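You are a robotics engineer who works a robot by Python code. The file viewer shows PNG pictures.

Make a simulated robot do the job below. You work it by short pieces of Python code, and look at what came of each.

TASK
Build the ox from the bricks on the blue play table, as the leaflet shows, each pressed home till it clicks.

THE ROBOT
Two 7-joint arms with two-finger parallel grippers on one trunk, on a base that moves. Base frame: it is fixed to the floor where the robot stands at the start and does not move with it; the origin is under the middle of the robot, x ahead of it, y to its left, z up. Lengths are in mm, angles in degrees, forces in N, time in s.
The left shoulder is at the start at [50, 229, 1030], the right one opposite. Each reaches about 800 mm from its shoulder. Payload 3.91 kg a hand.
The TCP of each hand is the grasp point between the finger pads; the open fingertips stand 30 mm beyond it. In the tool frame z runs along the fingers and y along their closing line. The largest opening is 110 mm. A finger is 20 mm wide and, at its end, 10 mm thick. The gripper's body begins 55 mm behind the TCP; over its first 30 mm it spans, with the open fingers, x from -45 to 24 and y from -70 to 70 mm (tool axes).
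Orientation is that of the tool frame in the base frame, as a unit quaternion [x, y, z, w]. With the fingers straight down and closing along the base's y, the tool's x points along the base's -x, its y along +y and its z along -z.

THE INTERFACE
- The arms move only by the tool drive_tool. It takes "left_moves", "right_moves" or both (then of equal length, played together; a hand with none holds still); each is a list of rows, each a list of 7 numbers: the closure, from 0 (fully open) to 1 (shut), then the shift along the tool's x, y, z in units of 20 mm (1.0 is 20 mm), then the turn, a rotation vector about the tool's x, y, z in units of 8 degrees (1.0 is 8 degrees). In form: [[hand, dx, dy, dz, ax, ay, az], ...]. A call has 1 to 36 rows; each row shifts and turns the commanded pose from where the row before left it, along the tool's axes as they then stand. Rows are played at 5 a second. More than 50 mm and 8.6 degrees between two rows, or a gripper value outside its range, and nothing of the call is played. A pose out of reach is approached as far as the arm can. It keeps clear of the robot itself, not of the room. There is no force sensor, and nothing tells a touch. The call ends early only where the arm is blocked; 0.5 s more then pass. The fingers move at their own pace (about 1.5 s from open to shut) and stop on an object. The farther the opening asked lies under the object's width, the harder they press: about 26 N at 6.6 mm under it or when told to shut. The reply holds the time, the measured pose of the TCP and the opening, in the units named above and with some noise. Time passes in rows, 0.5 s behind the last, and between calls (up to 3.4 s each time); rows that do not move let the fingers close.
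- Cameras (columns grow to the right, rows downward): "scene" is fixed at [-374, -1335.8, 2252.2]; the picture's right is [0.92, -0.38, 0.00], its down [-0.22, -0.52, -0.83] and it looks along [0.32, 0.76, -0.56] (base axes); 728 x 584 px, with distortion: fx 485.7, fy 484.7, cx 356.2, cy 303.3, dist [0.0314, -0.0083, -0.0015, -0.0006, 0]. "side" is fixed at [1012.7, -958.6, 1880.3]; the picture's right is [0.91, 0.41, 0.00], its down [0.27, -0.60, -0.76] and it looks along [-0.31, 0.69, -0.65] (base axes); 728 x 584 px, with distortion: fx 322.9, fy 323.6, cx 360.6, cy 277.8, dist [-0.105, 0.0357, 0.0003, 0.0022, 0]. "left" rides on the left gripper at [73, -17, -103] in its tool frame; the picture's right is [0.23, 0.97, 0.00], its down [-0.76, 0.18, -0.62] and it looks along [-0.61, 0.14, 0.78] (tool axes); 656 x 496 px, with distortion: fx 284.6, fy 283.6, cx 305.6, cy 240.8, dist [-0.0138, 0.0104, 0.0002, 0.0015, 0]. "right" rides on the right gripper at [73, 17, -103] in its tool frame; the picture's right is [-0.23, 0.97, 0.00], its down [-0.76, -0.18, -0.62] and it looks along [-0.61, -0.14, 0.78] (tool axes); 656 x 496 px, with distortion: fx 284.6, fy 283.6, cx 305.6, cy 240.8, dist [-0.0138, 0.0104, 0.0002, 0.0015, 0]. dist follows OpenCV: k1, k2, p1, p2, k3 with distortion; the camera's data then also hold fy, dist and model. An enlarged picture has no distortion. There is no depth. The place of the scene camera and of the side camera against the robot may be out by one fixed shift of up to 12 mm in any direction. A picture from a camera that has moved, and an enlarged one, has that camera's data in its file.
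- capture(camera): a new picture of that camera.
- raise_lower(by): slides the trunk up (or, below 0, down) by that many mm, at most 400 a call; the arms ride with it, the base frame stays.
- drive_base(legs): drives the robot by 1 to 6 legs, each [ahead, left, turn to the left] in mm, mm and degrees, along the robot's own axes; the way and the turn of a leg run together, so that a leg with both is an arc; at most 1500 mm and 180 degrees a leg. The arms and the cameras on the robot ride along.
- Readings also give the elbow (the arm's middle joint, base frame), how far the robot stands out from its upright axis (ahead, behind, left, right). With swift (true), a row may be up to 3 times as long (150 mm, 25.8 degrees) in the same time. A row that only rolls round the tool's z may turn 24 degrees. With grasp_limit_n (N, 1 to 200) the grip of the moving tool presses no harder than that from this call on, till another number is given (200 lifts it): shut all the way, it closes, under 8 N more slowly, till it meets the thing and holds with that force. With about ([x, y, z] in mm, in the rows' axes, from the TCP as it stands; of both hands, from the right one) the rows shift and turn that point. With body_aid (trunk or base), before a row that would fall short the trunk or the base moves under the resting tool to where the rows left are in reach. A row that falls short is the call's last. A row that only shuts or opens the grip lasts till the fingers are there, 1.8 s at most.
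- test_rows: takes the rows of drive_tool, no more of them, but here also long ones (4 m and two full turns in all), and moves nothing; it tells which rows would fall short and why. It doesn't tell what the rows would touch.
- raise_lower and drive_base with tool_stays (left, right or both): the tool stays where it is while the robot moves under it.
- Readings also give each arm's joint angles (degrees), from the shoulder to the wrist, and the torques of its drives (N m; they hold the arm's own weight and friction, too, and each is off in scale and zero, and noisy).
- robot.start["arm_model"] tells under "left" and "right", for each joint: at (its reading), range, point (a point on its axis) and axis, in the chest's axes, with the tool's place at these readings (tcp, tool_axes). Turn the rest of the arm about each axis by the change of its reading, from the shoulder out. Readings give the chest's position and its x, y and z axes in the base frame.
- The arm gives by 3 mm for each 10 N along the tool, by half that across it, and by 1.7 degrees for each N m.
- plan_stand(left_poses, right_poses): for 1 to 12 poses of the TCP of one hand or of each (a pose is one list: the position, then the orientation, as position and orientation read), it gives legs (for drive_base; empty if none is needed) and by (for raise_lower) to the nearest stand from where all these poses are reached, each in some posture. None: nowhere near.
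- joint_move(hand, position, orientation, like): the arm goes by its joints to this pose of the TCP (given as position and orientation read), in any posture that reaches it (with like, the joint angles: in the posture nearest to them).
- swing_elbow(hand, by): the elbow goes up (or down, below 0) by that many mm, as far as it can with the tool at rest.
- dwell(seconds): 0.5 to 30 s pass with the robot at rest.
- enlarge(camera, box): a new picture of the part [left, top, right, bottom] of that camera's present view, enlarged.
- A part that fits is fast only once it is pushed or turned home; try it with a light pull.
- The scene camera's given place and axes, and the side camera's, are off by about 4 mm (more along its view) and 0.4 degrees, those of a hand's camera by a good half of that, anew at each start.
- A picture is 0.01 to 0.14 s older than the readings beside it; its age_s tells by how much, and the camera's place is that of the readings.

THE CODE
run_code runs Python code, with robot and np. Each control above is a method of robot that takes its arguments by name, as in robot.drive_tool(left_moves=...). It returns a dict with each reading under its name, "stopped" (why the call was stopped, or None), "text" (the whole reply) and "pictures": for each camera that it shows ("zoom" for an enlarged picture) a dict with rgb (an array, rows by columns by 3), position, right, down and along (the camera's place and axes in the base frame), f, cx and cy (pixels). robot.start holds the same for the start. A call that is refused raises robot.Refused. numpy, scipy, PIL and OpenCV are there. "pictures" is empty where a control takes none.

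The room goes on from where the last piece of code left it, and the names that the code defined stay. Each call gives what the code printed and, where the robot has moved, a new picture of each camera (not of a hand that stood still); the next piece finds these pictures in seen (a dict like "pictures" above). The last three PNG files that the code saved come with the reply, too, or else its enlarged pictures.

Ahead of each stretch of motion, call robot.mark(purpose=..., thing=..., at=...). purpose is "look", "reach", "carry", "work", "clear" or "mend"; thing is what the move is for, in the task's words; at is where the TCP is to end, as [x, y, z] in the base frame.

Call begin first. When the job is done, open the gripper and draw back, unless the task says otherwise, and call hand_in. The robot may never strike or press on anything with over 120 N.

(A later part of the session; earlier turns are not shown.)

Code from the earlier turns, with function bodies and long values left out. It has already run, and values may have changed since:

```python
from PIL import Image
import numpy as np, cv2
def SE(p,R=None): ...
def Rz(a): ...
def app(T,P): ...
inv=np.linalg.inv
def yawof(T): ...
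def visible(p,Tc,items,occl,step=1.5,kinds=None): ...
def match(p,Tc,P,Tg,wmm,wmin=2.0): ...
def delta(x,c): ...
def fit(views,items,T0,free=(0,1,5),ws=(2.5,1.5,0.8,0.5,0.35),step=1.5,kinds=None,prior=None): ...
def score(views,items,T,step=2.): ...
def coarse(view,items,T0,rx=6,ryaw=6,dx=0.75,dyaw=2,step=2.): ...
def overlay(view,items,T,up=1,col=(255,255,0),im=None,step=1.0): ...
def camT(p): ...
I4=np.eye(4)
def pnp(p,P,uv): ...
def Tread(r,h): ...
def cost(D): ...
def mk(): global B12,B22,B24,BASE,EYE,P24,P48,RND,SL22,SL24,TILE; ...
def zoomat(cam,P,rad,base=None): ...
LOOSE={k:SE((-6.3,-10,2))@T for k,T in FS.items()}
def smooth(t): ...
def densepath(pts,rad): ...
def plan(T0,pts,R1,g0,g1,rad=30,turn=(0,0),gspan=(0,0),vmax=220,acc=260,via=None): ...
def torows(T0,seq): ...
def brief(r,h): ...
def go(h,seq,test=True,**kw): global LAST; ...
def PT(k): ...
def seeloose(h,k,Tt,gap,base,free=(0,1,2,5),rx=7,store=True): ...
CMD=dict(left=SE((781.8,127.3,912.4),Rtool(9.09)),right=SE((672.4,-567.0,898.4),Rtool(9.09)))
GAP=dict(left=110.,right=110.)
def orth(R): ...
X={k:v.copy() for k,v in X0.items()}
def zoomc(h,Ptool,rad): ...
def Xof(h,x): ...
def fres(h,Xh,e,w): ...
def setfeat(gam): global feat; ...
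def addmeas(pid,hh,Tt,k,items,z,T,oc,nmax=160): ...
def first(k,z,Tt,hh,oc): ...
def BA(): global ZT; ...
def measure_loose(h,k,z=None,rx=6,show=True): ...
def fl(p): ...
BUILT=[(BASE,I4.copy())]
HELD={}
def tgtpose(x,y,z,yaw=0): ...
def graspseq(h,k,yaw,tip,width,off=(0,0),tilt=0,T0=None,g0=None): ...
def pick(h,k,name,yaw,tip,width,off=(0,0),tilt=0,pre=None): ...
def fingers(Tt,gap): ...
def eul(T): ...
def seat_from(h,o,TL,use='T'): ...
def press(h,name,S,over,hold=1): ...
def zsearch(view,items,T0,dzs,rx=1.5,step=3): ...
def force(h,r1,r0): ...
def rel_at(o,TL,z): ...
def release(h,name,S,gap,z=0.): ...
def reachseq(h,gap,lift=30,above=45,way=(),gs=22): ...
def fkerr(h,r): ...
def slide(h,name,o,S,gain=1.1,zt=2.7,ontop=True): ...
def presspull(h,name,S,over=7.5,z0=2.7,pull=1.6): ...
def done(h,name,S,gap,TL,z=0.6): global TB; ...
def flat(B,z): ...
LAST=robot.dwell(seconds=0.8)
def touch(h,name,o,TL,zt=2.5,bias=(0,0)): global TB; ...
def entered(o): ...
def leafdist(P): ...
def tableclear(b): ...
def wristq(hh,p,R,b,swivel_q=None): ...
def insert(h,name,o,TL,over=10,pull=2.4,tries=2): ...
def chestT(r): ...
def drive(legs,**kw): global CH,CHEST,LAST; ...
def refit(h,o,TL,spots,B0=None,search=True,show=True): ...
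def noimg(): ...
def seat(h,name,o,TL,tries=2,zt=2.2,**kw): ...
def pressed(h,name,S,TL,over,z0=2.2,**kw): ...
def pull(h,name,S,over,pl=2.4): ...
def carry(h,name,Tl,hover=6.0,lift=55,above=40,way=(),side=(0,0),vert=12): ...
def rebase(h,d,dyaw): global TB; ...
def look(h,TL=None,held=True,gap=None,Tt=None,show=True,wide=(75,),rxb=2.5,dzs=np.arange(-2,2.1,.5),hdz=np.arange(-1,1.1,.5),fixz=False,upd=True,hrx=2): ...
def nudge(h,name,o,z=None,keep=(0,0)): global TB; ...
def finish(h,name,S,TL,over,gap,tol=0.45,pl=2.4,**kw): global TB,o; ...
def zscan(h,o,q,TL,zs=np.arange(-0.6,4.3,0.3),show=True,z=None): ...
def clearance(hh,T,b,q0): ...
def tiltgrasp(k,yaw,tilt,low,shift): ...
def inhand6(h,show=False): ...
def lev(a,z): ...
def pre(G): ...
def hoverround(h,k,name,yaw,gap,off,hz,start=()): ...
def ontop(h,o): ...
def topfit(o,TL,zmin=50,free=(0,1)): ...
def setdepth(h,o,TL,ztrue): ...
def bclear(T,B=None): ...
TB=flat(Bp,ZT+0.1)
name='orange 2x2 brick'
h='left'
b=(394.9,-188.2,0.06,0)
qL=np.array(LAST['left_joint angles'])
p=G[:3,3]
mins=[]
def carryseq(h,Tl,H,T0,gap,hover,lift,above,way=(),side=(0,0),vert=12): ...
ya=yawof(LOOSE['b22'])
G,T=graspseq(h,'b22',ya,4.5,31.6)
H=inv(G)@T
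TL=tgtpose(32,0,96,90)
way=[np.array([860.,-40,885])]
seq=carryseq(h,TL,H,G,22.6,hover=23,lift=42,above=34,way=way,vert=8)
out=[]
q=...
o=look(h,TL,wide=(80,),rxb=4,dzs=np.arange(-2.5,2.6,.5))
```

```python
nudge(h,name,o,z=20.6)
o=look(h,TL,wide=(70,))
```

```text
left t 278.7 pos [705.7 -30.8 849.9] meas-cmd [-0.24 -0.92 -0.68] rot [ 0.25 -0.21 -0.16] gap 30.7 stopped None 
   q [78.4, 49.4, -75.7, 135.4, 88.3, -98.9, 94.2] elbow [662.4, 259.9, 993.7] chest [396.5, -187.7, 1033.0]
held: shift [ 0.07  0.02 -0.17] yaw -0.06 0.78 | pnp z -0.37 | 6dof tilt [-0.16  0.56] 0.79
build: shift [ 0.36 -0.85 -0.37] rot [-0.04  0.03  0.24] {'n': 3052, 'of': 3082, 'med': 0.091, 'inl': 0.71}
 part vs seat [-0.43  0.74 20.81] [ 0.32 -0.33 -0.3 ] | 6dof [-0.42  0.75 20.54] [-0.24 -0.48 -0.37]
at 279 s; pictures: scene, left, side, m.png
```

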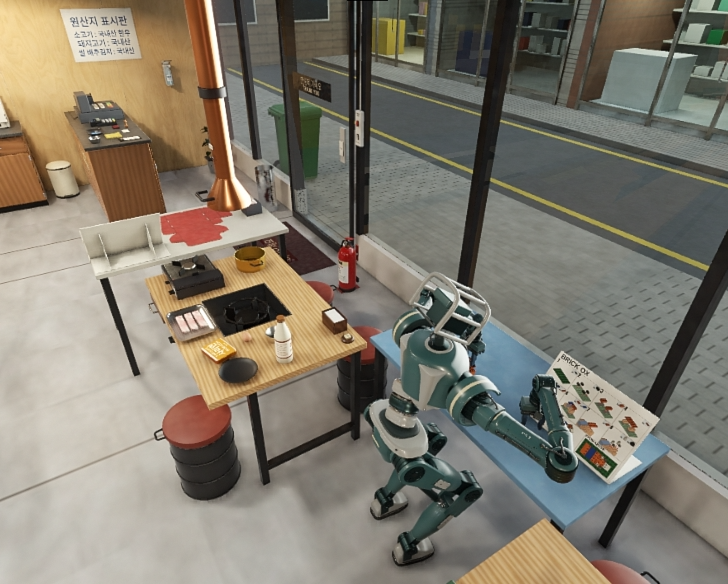

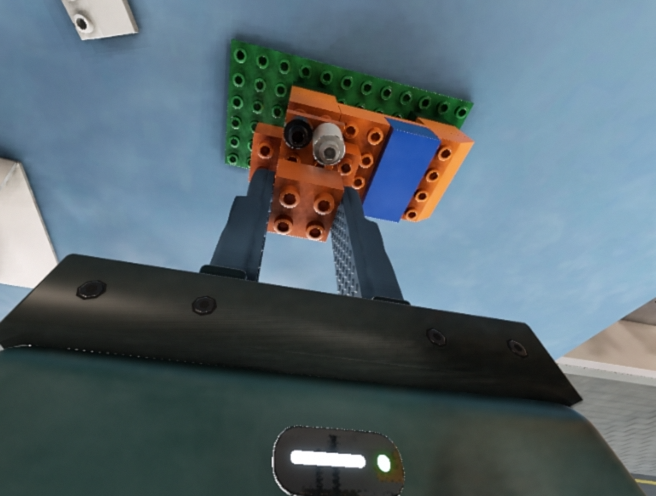

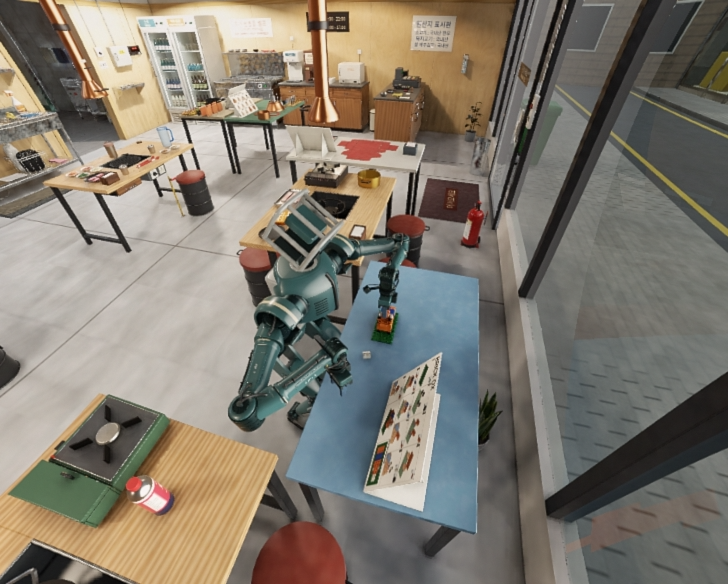

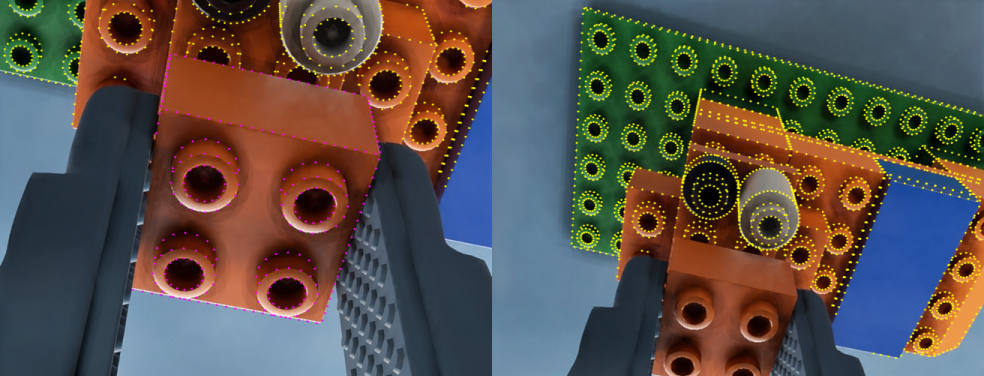

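```python
Bt,Et=topfit(o,TL)
def stepdown(h,name,o,zs,keep=(0,0)):
    global TB
    Tt=CMD[h]; H=HELD[h][1]; B=o['B']; E=o['E']
    R=Rz(-eul(E)[2])@Tt[:3,:3]; pos=(Tt@H)[:3,3]-Rz(yawof(B))@(E[:3,3]-np.r_[keep,0]); S=SE(pos-R@H[:3,3],R)
    robot.mark(purpose='carry',thing=name,at=fl(S[:3,3]+[0,0,zs[-1]]))
    go(h,[(SE((0,0,z))@S,GAP[h]) for z in zs],test=False); TB=B; return S
r0=LAST
S=stepdown(h,name,o,[20.4,19.6,18.5,17.2,17.0],keep=(-0.1,0))
o=look(h,TL,fixz=True,wide=(70,),dzs=np.arange(-3,2.1,.5)); topfit(o,TL)
```

```text
top-only [-0.42  0.76 20.81] {'n': 315, 'of': 317, 'med': 0.045, 'inl': 0.87}
left t 279.8 pos [705.  -30.2 848.9] meas-cmd [-0.27  0.14  2.13] rot [ 0.25 -0.21 -0.32] gap 30.7 stopped None 
   q [78.2, 49.4, -75.8, 135.4, 88.1, -98.9, 94.8] elbow [658.6, 263.2, 993.5] chest [396.2, -187.7, 1033.2]
held: shift [ 0.02 -0.01  0.  ] yaw 0.03 0.82 | pnp z -0.00 | 6dof tilt [-0.24  0.55] 0.84
build: shift [ 0.05  0.2  -2.08] rot [ 0.05 -0.1  -0.18] {'n': 3142, 'of': 3183, 'med': 0.096, 'inl': 0.68}
 part vs seat [ 0.08  0.03 19.02] [ 0.27 -0.23  0.21] | 6dof [ 0.12  0.   18.81] [-0.28 -0.47  0.15]
 top-only [ 0.09  0.09 19.02] {'n': 319, 'of': 324, 'med': 0.055, 'inl': 0.89}
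at 280 s; pictures: scene, side, m.png
```

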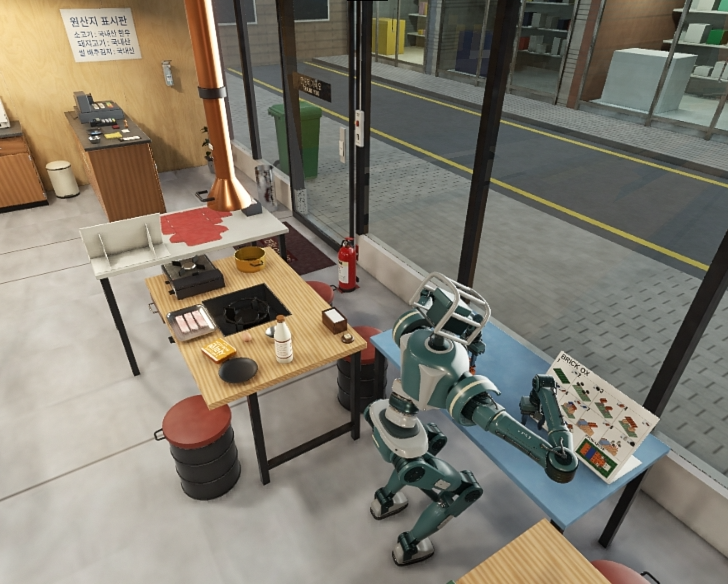

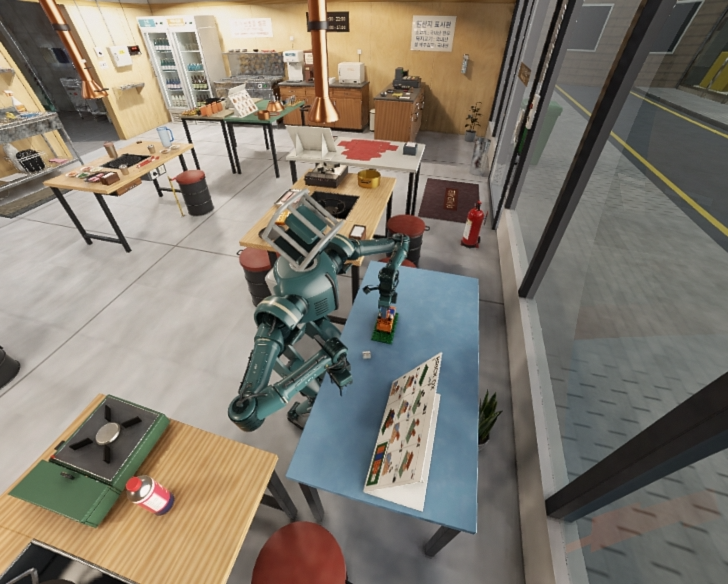

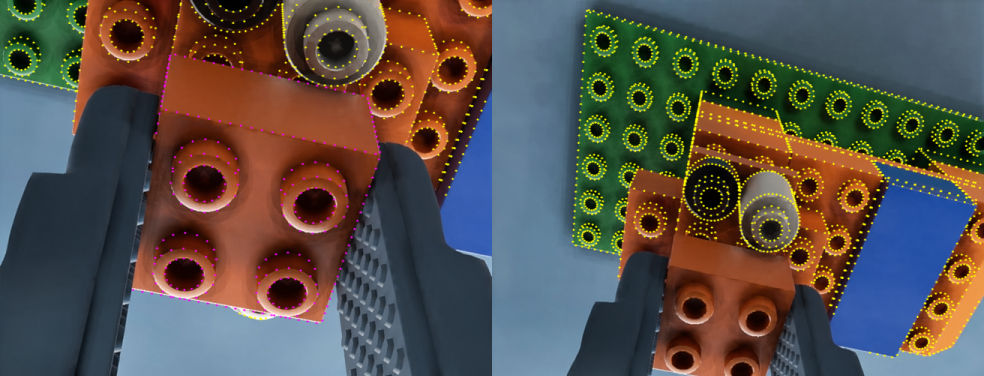

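```python
B=o['B']; pt=app(inv(CMD[h])@B,[[24,-16,96+19.2]])[0]
z=zoomc(h,pt,14); im=z['rgb']; 
Tc=CMD[h]@X[h]
Image.fromarray(im).save('a.png')
q=PT('b22')
im2=overlay((z,Tc,[]),[(q,I4)],o['T'],1,col=(255,0,255),im=overlay((z,Tc,[]),BUILT[-2:],B,1,step=.7),step=.7)
Image.fromarray(im2).save('b.png')
print(q.sol[0] if hasattr(q,'sol') else None, force(h,LAST,r0))
```

```text
[[ 1.   0.   0.  15.8]
 [-1.   0.   0.  15.8]
 [ 0.   1.   0.  15.8]
 [ 0.  -1.   0.  15.8]
 [ 0.   0.   1.  19.2]
 [ 0.   0.  -1.   0. ]] [ 0.67  1.44 -6.93]
at 280 s; pictures: a.png, b.png
```

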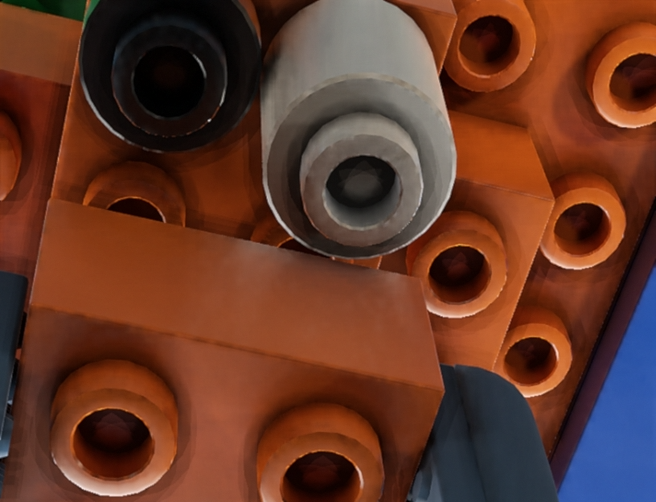

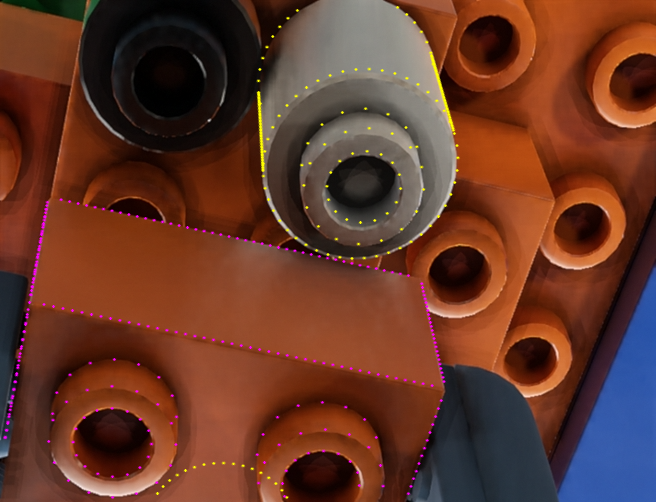

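```python
ey=Rz(yawof(o['B']))[:,1]; TB=o['B']@SE((0,0,2.0))
S0=S.copy(); S=SE(ey*0.65)@S0
robot.mark(purpose='work',thing=name,at=fl(S[:3,3]+[0,0,16.5]))
go(h,[(SE(ey*dy+[0,0,z])@S0,GAP[h]) for dy,z in [(0.25,17.9),(0.5,17.8),(0.65,17.5),(0.65,16.8),(0.65,16.5)]],test=False)
o=look(h,TL,fixz=True,wide=(70,),dzs=np.arange(-3,2.1,.5)); topfit(o,TL)
```

```text
left t 280.9 pos [705.  -30.2 848.9] meas-cmd [-0.91  0.03  2.63] rot [ 0.25 -0.21 -0.32] gap 30.7 stopped None 
   q [78.2, 49.4, -75.8, 135.4, 88.1, -98.9, 94.8] elbow [658.6, 263.2, 993.5] chest [396.1, -187.8, 1033.1]
held: shift [ 0. -0.  0.] yaw 0.00 0.81 | pnp z 0.01 | 6dof tilt [-0.23  0.59] 0.83
build: shift [ 0.01  0.66 -2.47] rot [ 0.03 -0.    0.  ] {'n': 3139, 'of': 3189, 'med': 0.097, 'inl': 0.68}
 part vs seat [ 0.08  0.09 18.99] [ 0.24 -0.23  0.21] | 6dof [ 0.12  0.06 18.76] [-0.34 -0.46  0.16]
 top-only [ 0.1   0.09 18.99] {'n': 318, 'of': 324, 'med': 0.05, 'inl': 0.89}
at 281 s; pictures: scene, side, m.png
```

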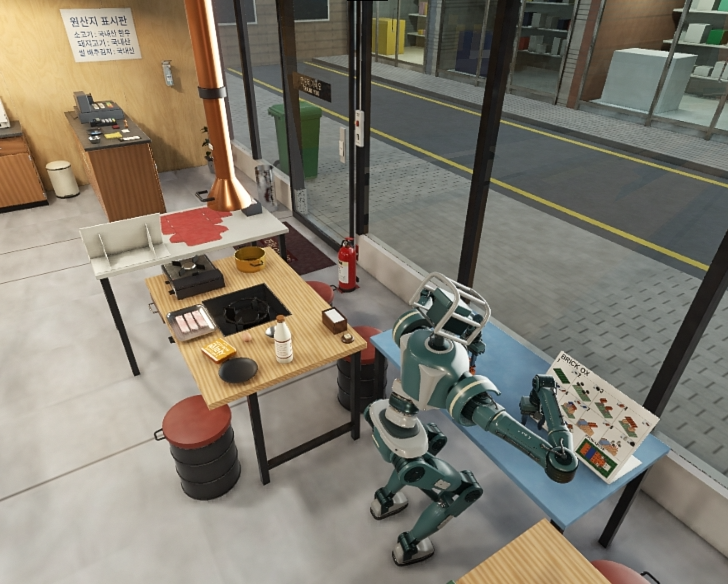

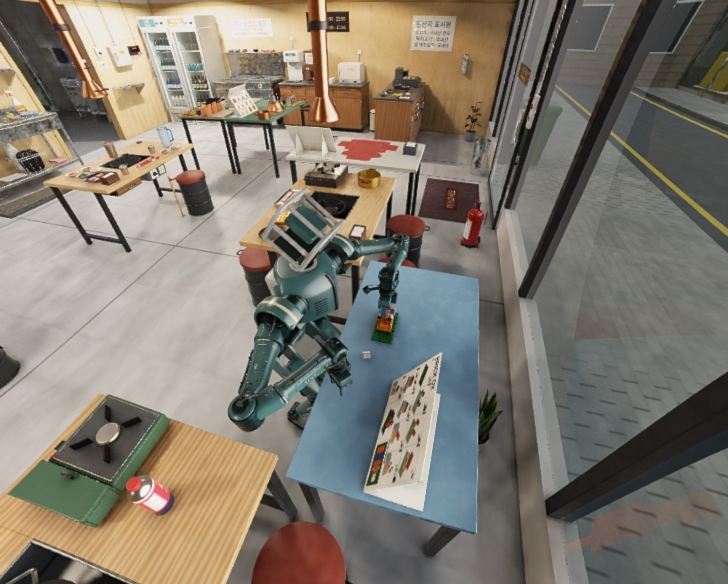

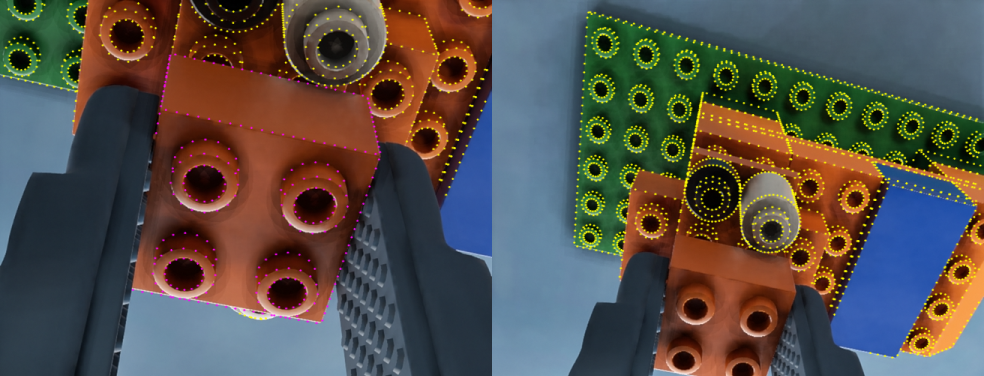

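```python
acc=[]
for i in range(3):
    z=zoomc(h,pt+0,14); acc.append(z['rgb'].astype(float))
im=np.mean(acc,0); 
c=im[215:305,265:425]; c=np.clip((c/255)**0.8*255*1.25,0,255).astype(np.uint8)
Image.fromarray(cv2.resize(c,None,fx=6,fy=6,interpolation=cv2.INTER_CUBIC)).save('a.png')
pt2=app(inv(CMD[h])@o['B'],[[24,24,96+23]])[0]
z2=zoomc(h,pt2,14); Tc=CMD[h]@X[h]
Image.fromarray(np.hstack([z2['rgb'],overlay((z2,Tc,[]),BUILT[-2:],o['B'],1,step=.7)])).save('b.png')
print(z['f'])
# each horn alone
v=o['vs'][0]
for q_,t in BUILT[-4:]:
    Tn=o['B']@t; vv=(z,Tc,[(o['T'],PT('b22').sol)]+[(o['B']@t2,p2.sol) for p2,t2 in BUILT if t2 is not t])
    try:
        T,i=fit([vv],[(q_,I4)],Tn,free=(0,1),ws=(0.6,0.4,0.3),step=.7); print(t[:3,3],(inv(o['B'])@T)[:3,3],i)
    except Exception as e: print(t[:3,3],'no fit')
```

```text
1725.2
[ 40. -24.  96.] [ 39.89 -24.13  96.  ] {'n': 109, 'of': 112, 'med': 0.058, 'inl': 0.83}
[40. 24. 96.] no fit
[24. 24. 96.] no fit
[ 24. -24.  96.] [ 23.91 -23.78  96.  ] {'n': 207, 'of': 210, 'med': 0.069, 'inl': 0.87}
at 281 s; pictures: a.png, b.png
```

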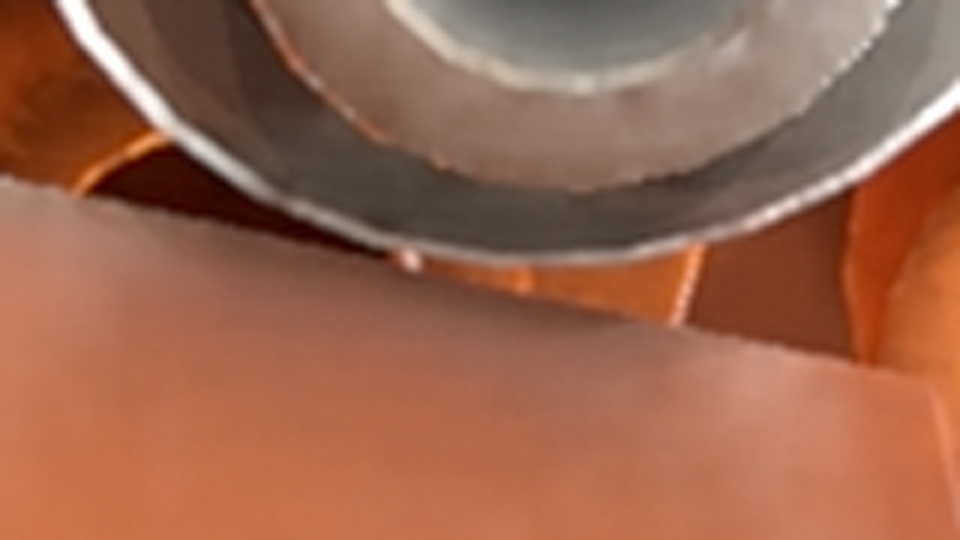

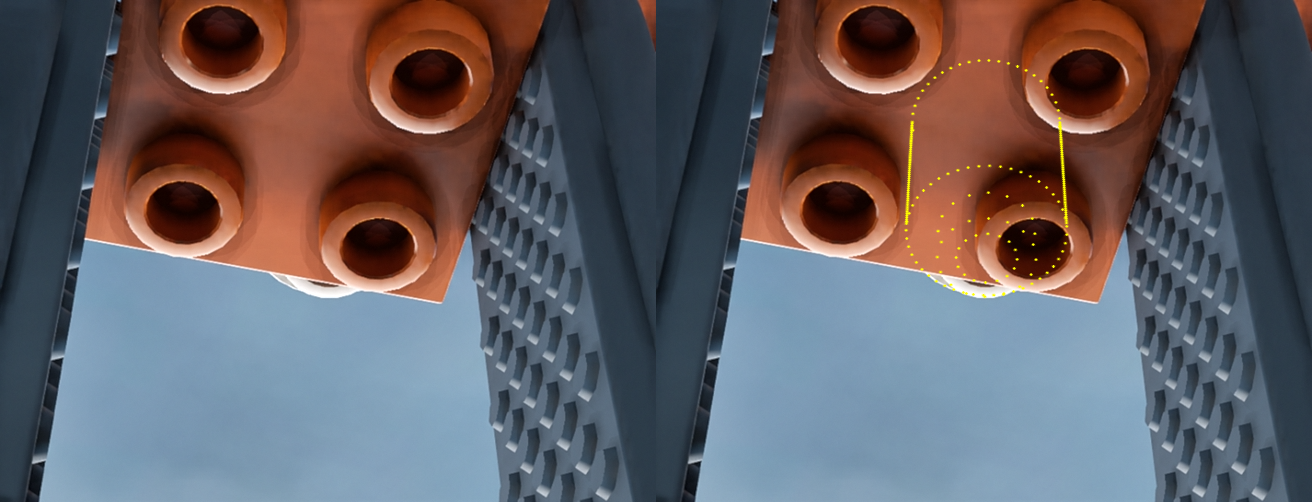

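```python
S=SE(ey*-0.9)@S0
robot.mark(purpose='work',thing=name,at=fl(S[:3,3]+[0,0,16.6]))
go(h,[(SE(ey*dy+[0,0,z])@S0,GAP[h]) for dy,z in [(0.0,17.2),(-0.3,17.2),(-0.5,17.1),(-0.7,17.0),(-0.9,16.8),(-0.9,16.6)]],test=False)
o=look(h,TL,fixz=True,wide=(70,),dzs=np.arange(-3,2.1,.5),show=False); topfit(o,TL)
def gapview():
    pt=app(inv(CMD[h])@o['B'],[[24,-16,96+19.2]])[0]; z=zoomc(h,pt,14); im=z['rgb'].astype(float)
    c=im[205:315,245:445]; c=np.clip((c/255)**0.8*255*1.25,0,255).astype(np.uint8)
    Image.fromarray(cv2.resize(c,None,fx=5,fy=5,interpolation=cv2.INTER_CUBIC)).save('m.png')
gapview(); print(force(h,LAST,r0))
```

```text
left t 282.2 pos [704.5 -30.4 849. ] meas-cmd [0.12 0.08 2.63] rot [ 0.03 -0.34 -0.32] gap 30.7 stopped None 
   q [78.2, 49.3, -75.8, 135.6, 88.0, -99.0, 95.0] elbow [660.4, 262.0, 993.8] chest [396.3, -187.7, 1033.0]
held: shift [-0.01  0.    0.  ] yaw 0.01 0.83 | pnp z -0.04 | 6dof tilt [-0.27  0.59] 0.83
build: shift [ 0.1  -0.69 -2.45] rot [-0.04 -0.06 -0.03] {'n': 3165, 'of': 3193, 'med': 0.093, 'inl': 0.7}
 part vs seat [ 0.1  -0.24 19.04] [ 0.31 -0.17  0.25] | 6dof [ 0.15 -0.29 18.84] [-0.28 -0.44  0.16]
 top-only [ 0.13 -0.21 19.04] {'n': 323, 'of': 325, 'med': 0.051, 'inl': 0.9}
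[-1.44 -0.23 -5.13]
at 282 s; pictures: scene, side, m.png
```

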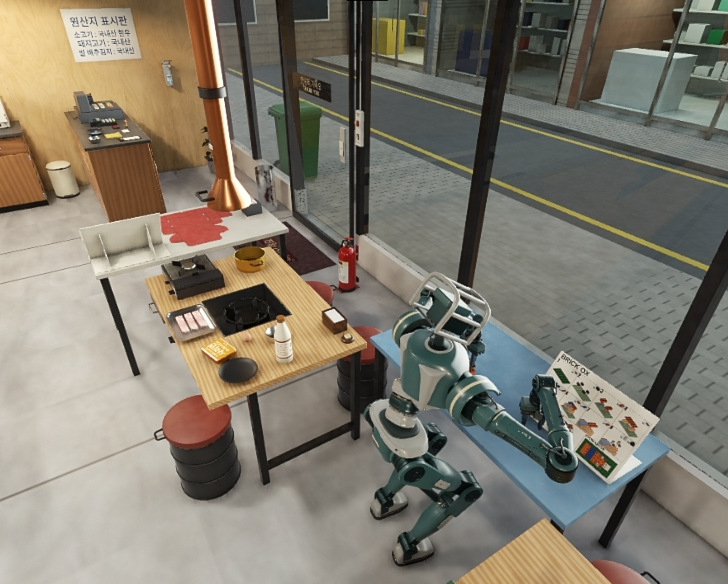

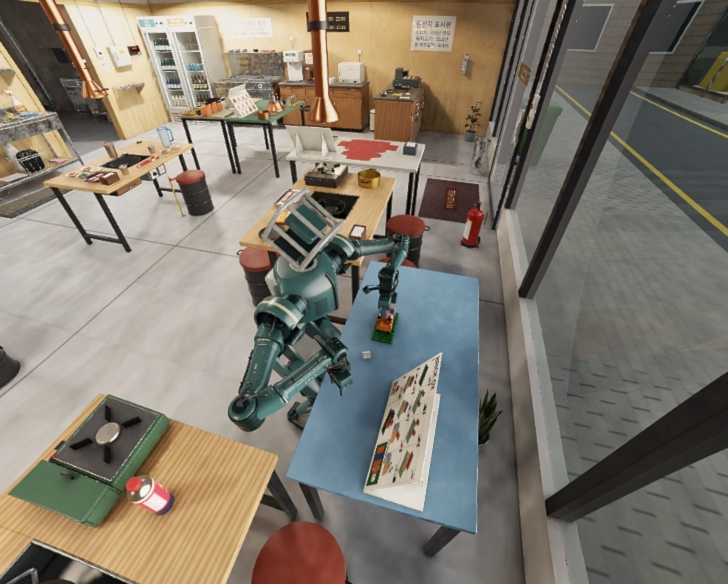

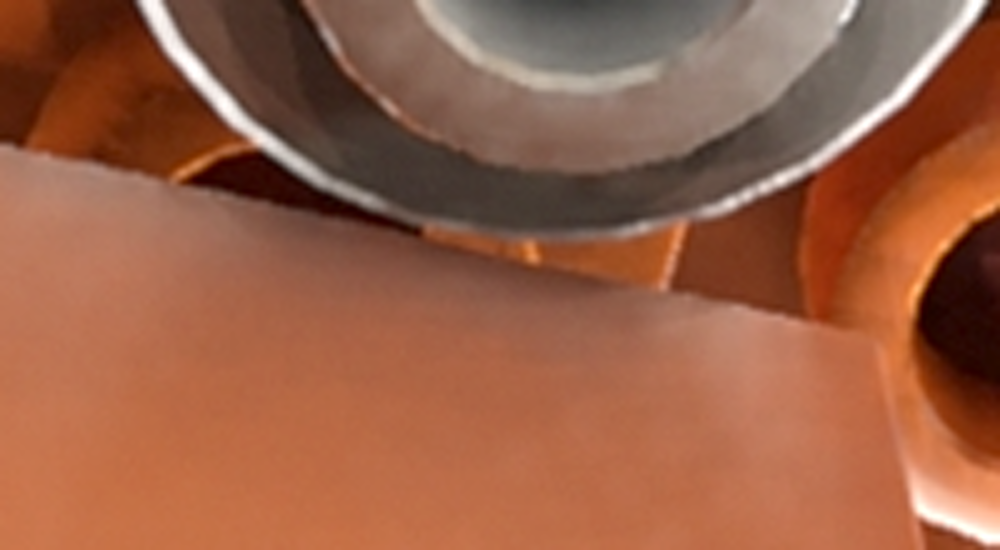

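```python
def hornfit():
    pt=app(inv(CMD[h])@o['B'],[[24,-16,96+19.2]])[0]; z=zoomc(h,pt,14); Tc=CMD[h]@X[h]
    for q_,t in (BUILT[-4],BUILT[-1]):
        vv=(z,Tc,[(o['T'],PT('b22').sol)]+[(o['B']@t2,p2.sol) for p2,t2 in BUILT if t2 is not t])
        T,i=fit([vv],[(q_,I4)],o['B']@t,free=(0,1),ws=(0.6,0.4,0.3),step=.7); print(t[:3,3],(inv(o['B'])@T)[:3,3],i)
hornfit()
S=SE(ey*0.6)@S0
robot.mark(purpose='carry',thing=name,at=fl(S[:3,3]+[0,0,20]))
go(h,[(SE(ey*dy+[0,0,z])@S0,GAP[h]) for dy,z in [(0.0,19.5),(0.6,20.6),(0.6,20.6)]],test=False)
o=look(h,TL,fixz=True,wide=(70,),dzs=np.arange(-3,2.1,.5),show=False); topfit(o,TL); hornfit(); gapview(); print(force(h,LAST,r0))
```

```text
[ 40. -24.  96.] [ 39.88 -24.11  96.  ] {'n': 107, 'of': 111, 'med': 0.06, 'inl': 0.83}
[ 24. -24.  96.] [ 23.97 -24.07  96.  ] {'n': 207, 'of': 208, 'med': 0.044, 'inl': 0.94}
left t 282.9 pos [705.2 -31.3 850.6] meas-cmd [-0.66 -1.06  0.23] rot [ 0.35 -0.09 -0.44] gap 30.7 stopped None 
   q [78.3, 49.3, -75.6, 135.3, 88.3, -98.9, 94.9] elbow [660.4, 262.0, 993.8] chest [396.5, -187.7, 1032.9]
held: shift [0.01 0.   0.  ] yaw -0.01 0.82 | pnp z 0.01 | 6dof tilt [-0.27  0.58] 0.84
build: shift [-0.33  0.72  1.31] rot [ 0.02  0.06 -0.04] {'n': 3159, 'of': 3190, 'med': 0.092, 'inl': 0.69}
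 part vs seat [ 0.26 -0.02 19.35] [ 0.25 -0.29  0.25] | 6dof [ 0.32 -0.06 19.12] [-0.33 -0.56  0.16]
 top-only [ 0.3   0.   19.35] {'n': 325, 'of': 326, 'med': 0.047, 'inl': 0.9}
[ 40. -24.  96.] [ 39.9  -24.09  96.  ] {'n': 111, 'of': 112, 'med': 0.057, 'inl': 0.86}
[ 24. -24.  96.] [ 23.98 -24.07  96.  ] {'n': 209, 'of': 209, 'med': 0.038, 'inl': 0.93}
[-0.35  0.61  1.95]
at 283 s; pictures: scene, side, m.png
```

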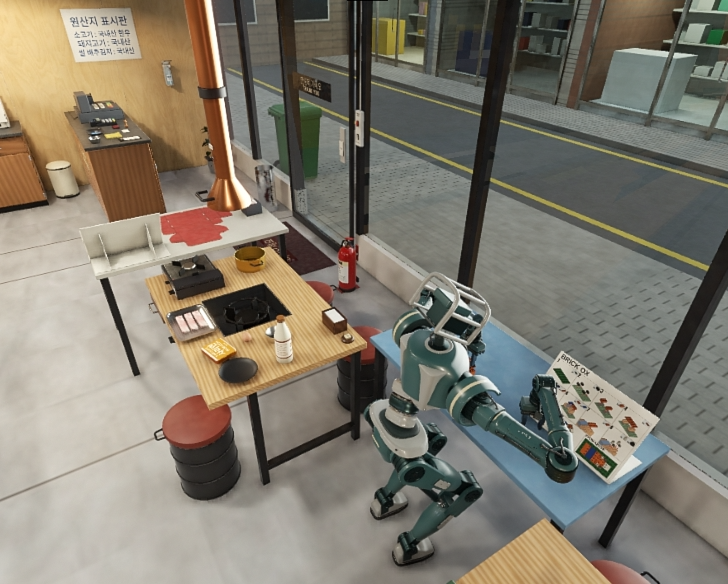

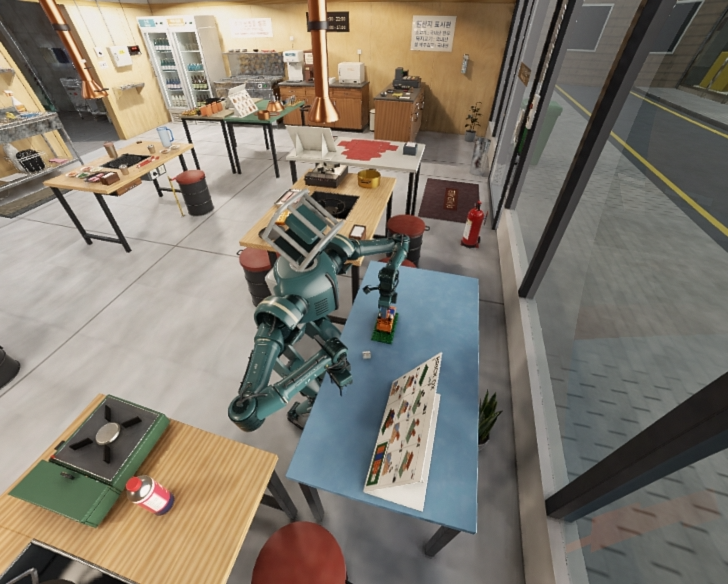

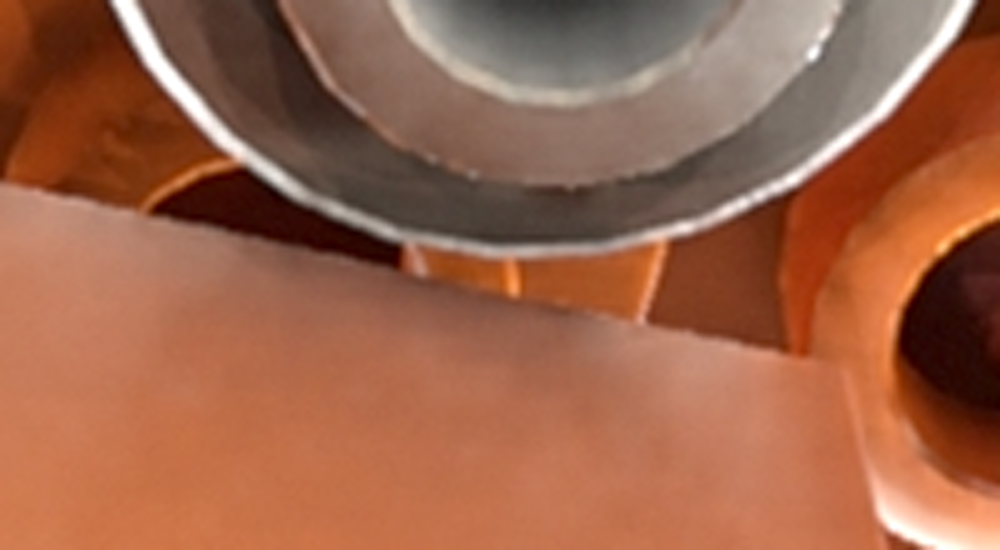

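```python
ex=Rz(yawof(o['B']))[:,0]
S=SE(ey*0.38-ex*0.1)@S0
robot.mark(purpose='carry',thing=name,at=fl(S[:3,3]+[0,0,17]))
go(h,[(SE((0,0,z))@S,GAP[h]) for z in (19.3,18.4,17.6,17.0,17.0)],test=False)
o=look(h,TL,fixz=True,wide=(70,),dzs=np.arange(-3,2.1,.5),show=False); topfit(o,TL); hornfit(); gapview(); print(force(h,LAST,r0))
```

```text
left t 284.0 pos [705.6 -30.3 847.9] meas-cmd [-0.03 -0.13  1.13] rot [ 0.35 -0.09 -0.32] gap 30.7 stopped None 
   q [77.8, 49.4, -76.0, 135.5, 87.6, -98.6, 94.8] elbow [657.9, 264.6, 991.1] chest [396.5, -187.6, 1033.0]
held: shift [-0.01 -0.01  0.  ] yaw 0.02 0.81 | pnp z -0.09 | 6dof tilt [-0.21  0.61] 0.84
build: shift [-0.35  0.57  0.05] rot [ 0.01  0.06 -0.02] {'n': 3136, 'of': 3173, 'med': 0.092, 'inl': 0.7}
 part vs seat [ 0.21 -0.13 17.01] [ 0.26 -0.3   0.25] | 6dof [ 0.24 -0.18 16.8 ] [-0.34 -0.5   0.22]
 top-only [ 0.24 -0.11 17.01] {'n': 327, 'of': 332, 'med': 0.05, 'inl': 0.9}
[ 40. -24.  96.] [ 39.9 -24.1  96. ] {'n': 110, 'of': 112, 'med': 0.068, 'inl': 0.82}
[ 24. -24.  96.] [ 23.99 -24.09  96.  ] {'n': 208, 'of': 208, 'med': 0.039, 'inl': 0.91}
[-0.95  1.87  0.32]
at 284 s; pictures: scene, left, side, m.png
```

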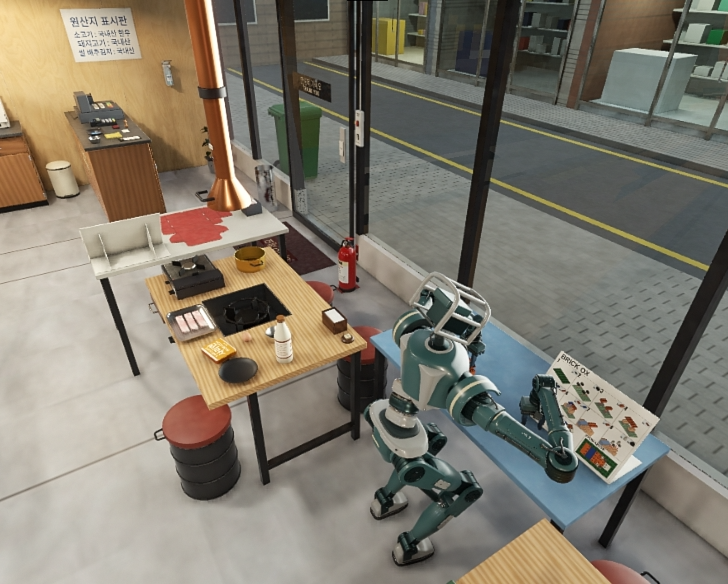

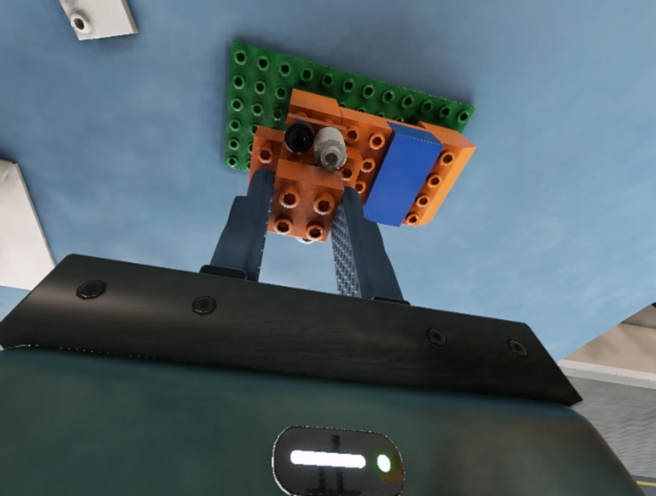

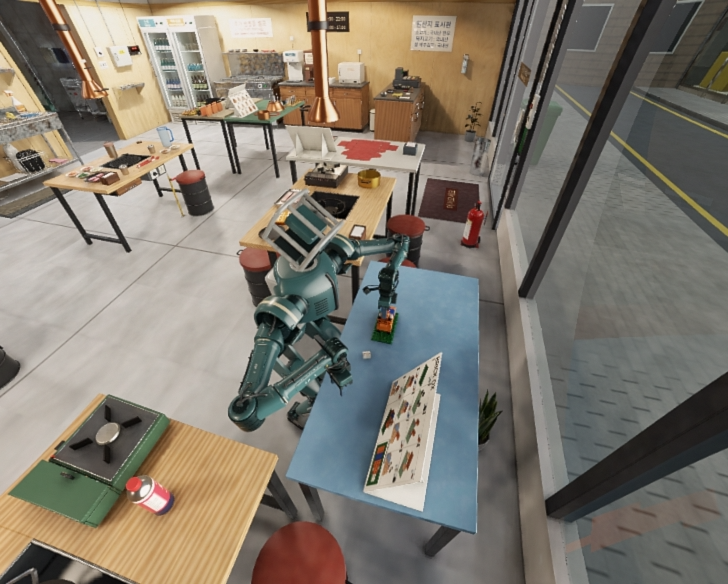

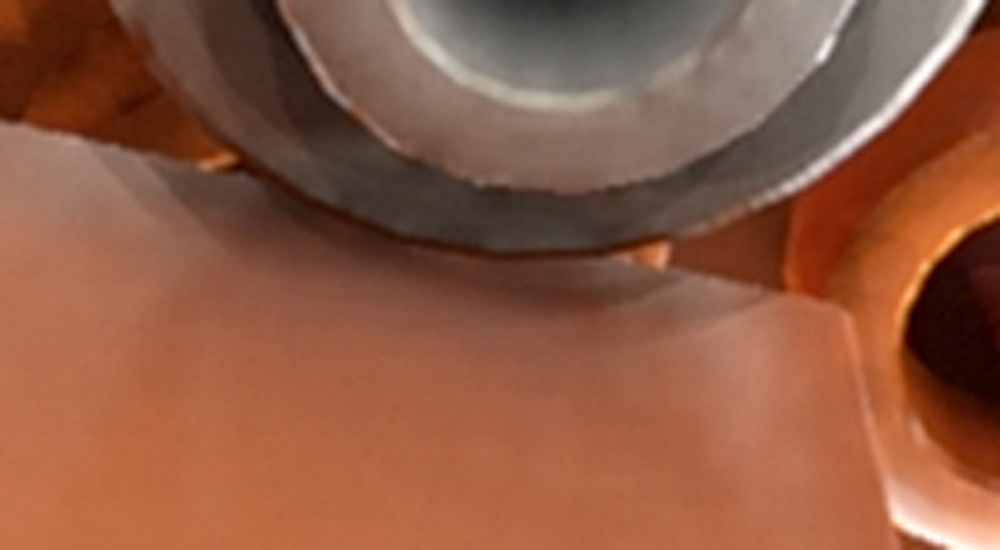

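```python
S=stepdown(h,name,o,[15.5,12.5,9.5,7.5,6.4,5.4,4.7,4.7],keep=(0,0.1))
o=look(h,TL,fixz=True,wide=(70,),dzs=np.arange(-3,2.1,.5)); topfit(o,TL); print(force(h,LAST,r0))
```

```text
left t 285.7 pos [705.4 -30.6 834.9] meas-cmd [-0.42 -0.67  0.44] rot [ 0.24 -0.1  -0.11] gap 30.7 stopped None 
   q [76.3, 49.6, -77.2, 135.4, 85.2, -97.6, 93.8] elbow [655.9, 266.3, 985.0] chest [396.5, -187.6, 1033.0]
held: shift [-0.01  0.01  0.  ] yaw 0.06 0.83 | pnp z -0.03 | 6dof tilt [-0.19  0.65] 0.86
build: shift [ 0.14 -0.69 -0.54] rot [-0.05 -0.02  0.33] {'n': 3169, 'of': 3206, 'med': 0.094, 'inl': 0.68}
 part vs seat [-0.05  0.56  5.23] [ 0.32 -0.28 -0.27] | 6dof [0.01 0.41 5.19] [-0.34 -0.47 -0.35]
 top-only [-0.02  0.62  5.23] {'n': 388, 'of': 392, 'med': 0.056, 'inl': 0.86}
[-0.52  1.71 -0.06]
at 286 s; pictures: scene, left, side, m.png
```

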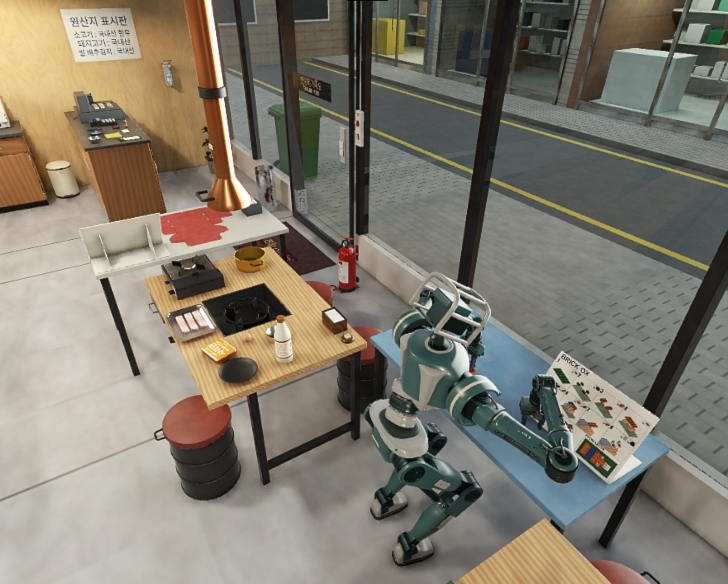

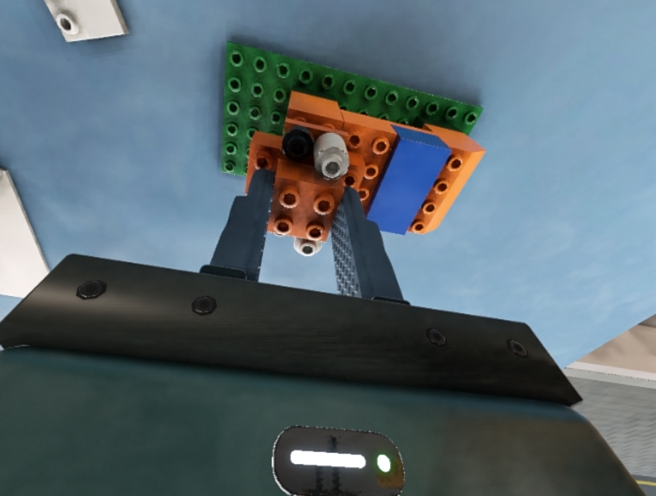

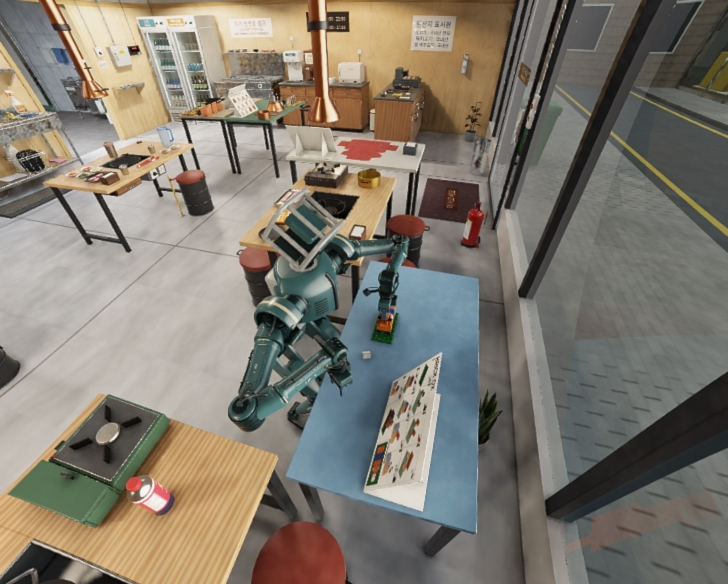

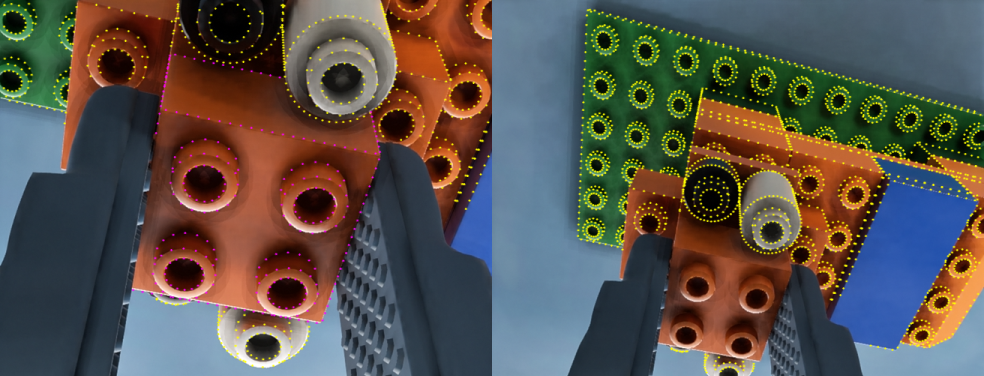

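```python
S=stepdown(h,name,o,[4.9,4.2,3.3,2.4,2.4],keep=(0,0.2))
o=look(h,TL,fixz=True,wide=(70,),dzs=np.arange(-3,2.1,.5),show=False); topfit(o,TL); print(force(h,LAST,r0))
```

```text
left t 286.8 pos [706.5 -31.5 833.9] meas-cmd [ 1.03 -1.46  2.27] rot [ 0.38 -0.43 -0.3 ] gap 30.7 stopped None 
   q [76.0, 49.7, -77.3, 135.5, 84.8, -97.5, 94.2] elbow [655.9, 266.3, 985.0] chest [396.3, -187.7, 1033.1]
held: shift [ 0.01 -0.    0.  ] yaw -0.04 0.83 | pnp z -0.08 | 6dof tilt [-0.17  0.54] 0.87
build: shift [-0.03  0.06 -0.77] rot [-0.02  0.01 -0.16] {'n': 3218, 'of': 3253, 'med': 0.095, 'inl': 0.68}
 part vs seat [0.02 0.21 3.17] [ 0.34 -0.29  0.12] | 6dof [0.07 0.09 3.12] [-0.2  -0.46  0.05]
 top-only [0.05 0.26 3.17] {'n': 393, 'of': 405, 'med': 0.059, 'inl': 0.84}
[-1.03  1.55 -1.29]
at 287 s; pictures: scene, side, m.png
```

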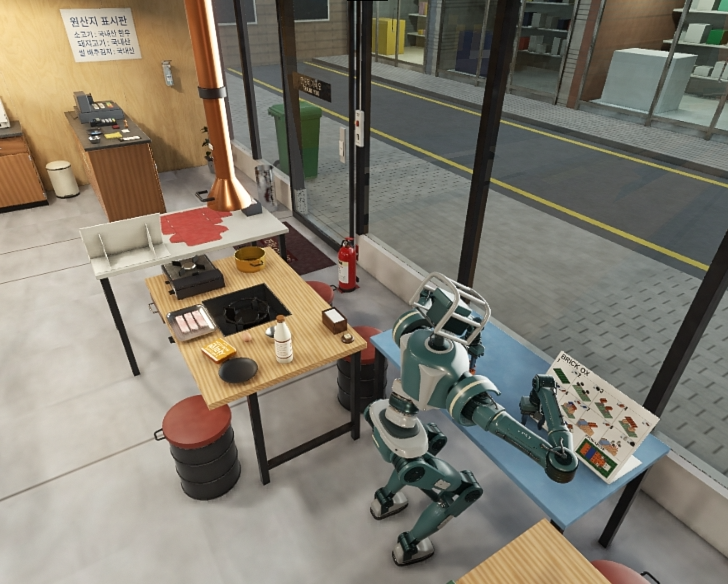

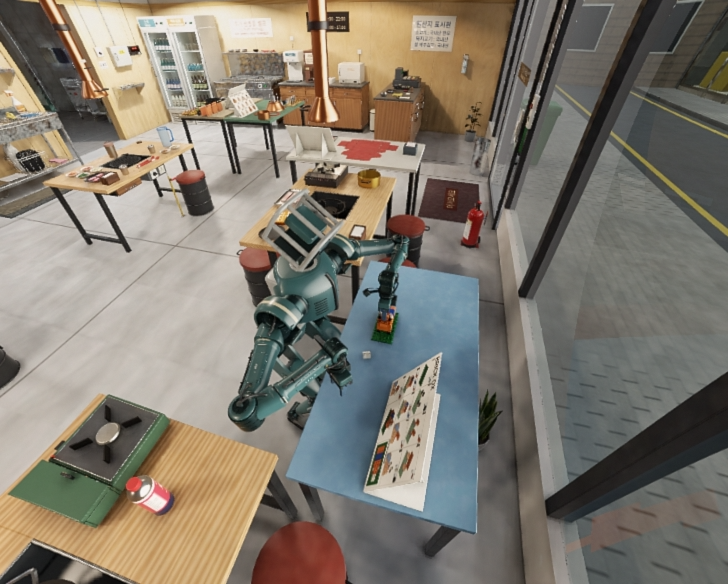

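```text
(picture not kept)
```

```python
TB=o['B']; o=pressed(h,name,S,TL,7.0,z0=2.4,wide=(70,)); topfit(o,TL)
```

```text
left t 287.9 pos [706.  -30.5 830.3] meas-cmd [ 0.53 -0.46  8.07] rot [ 0.05 -0.57 -0.42] gap 30.7 stopped None 
   q [75.5, 49.6, -77.7, 135.5, 83.8, -97.4, 94.2] elbow [655.6, 263.4, 983.0] chest [395.1, -188.2, 1032.8]
force [  0.31   0.84 -15.22]
held: shift [-0.06 -0.05  0.15] yaw -0.08 0.83 | pnp z -0.05 | 6dof tilt [-0.06  0.53] 0.86
build: shift [ 0.22 -0.52  0.79] rot [-0.31 -0.13  0.  ] {'n': 3276, 'of': 3310, 'med': 0.095, 'inl': 0.69}
 part vs seat [0.09 0.17 0.06] [ 0.65 -0.16  0.03] | 6dof [ 0.09  0.04 -0.03] [ 0.11 -0.22  0.05]
 top-only [0.12 0.19 0.06] {'n': 413, 'of': 414, 'med': 0.059, 'inl': 0.85}
at 288 s; pictures: scene, left, side, m.png
```

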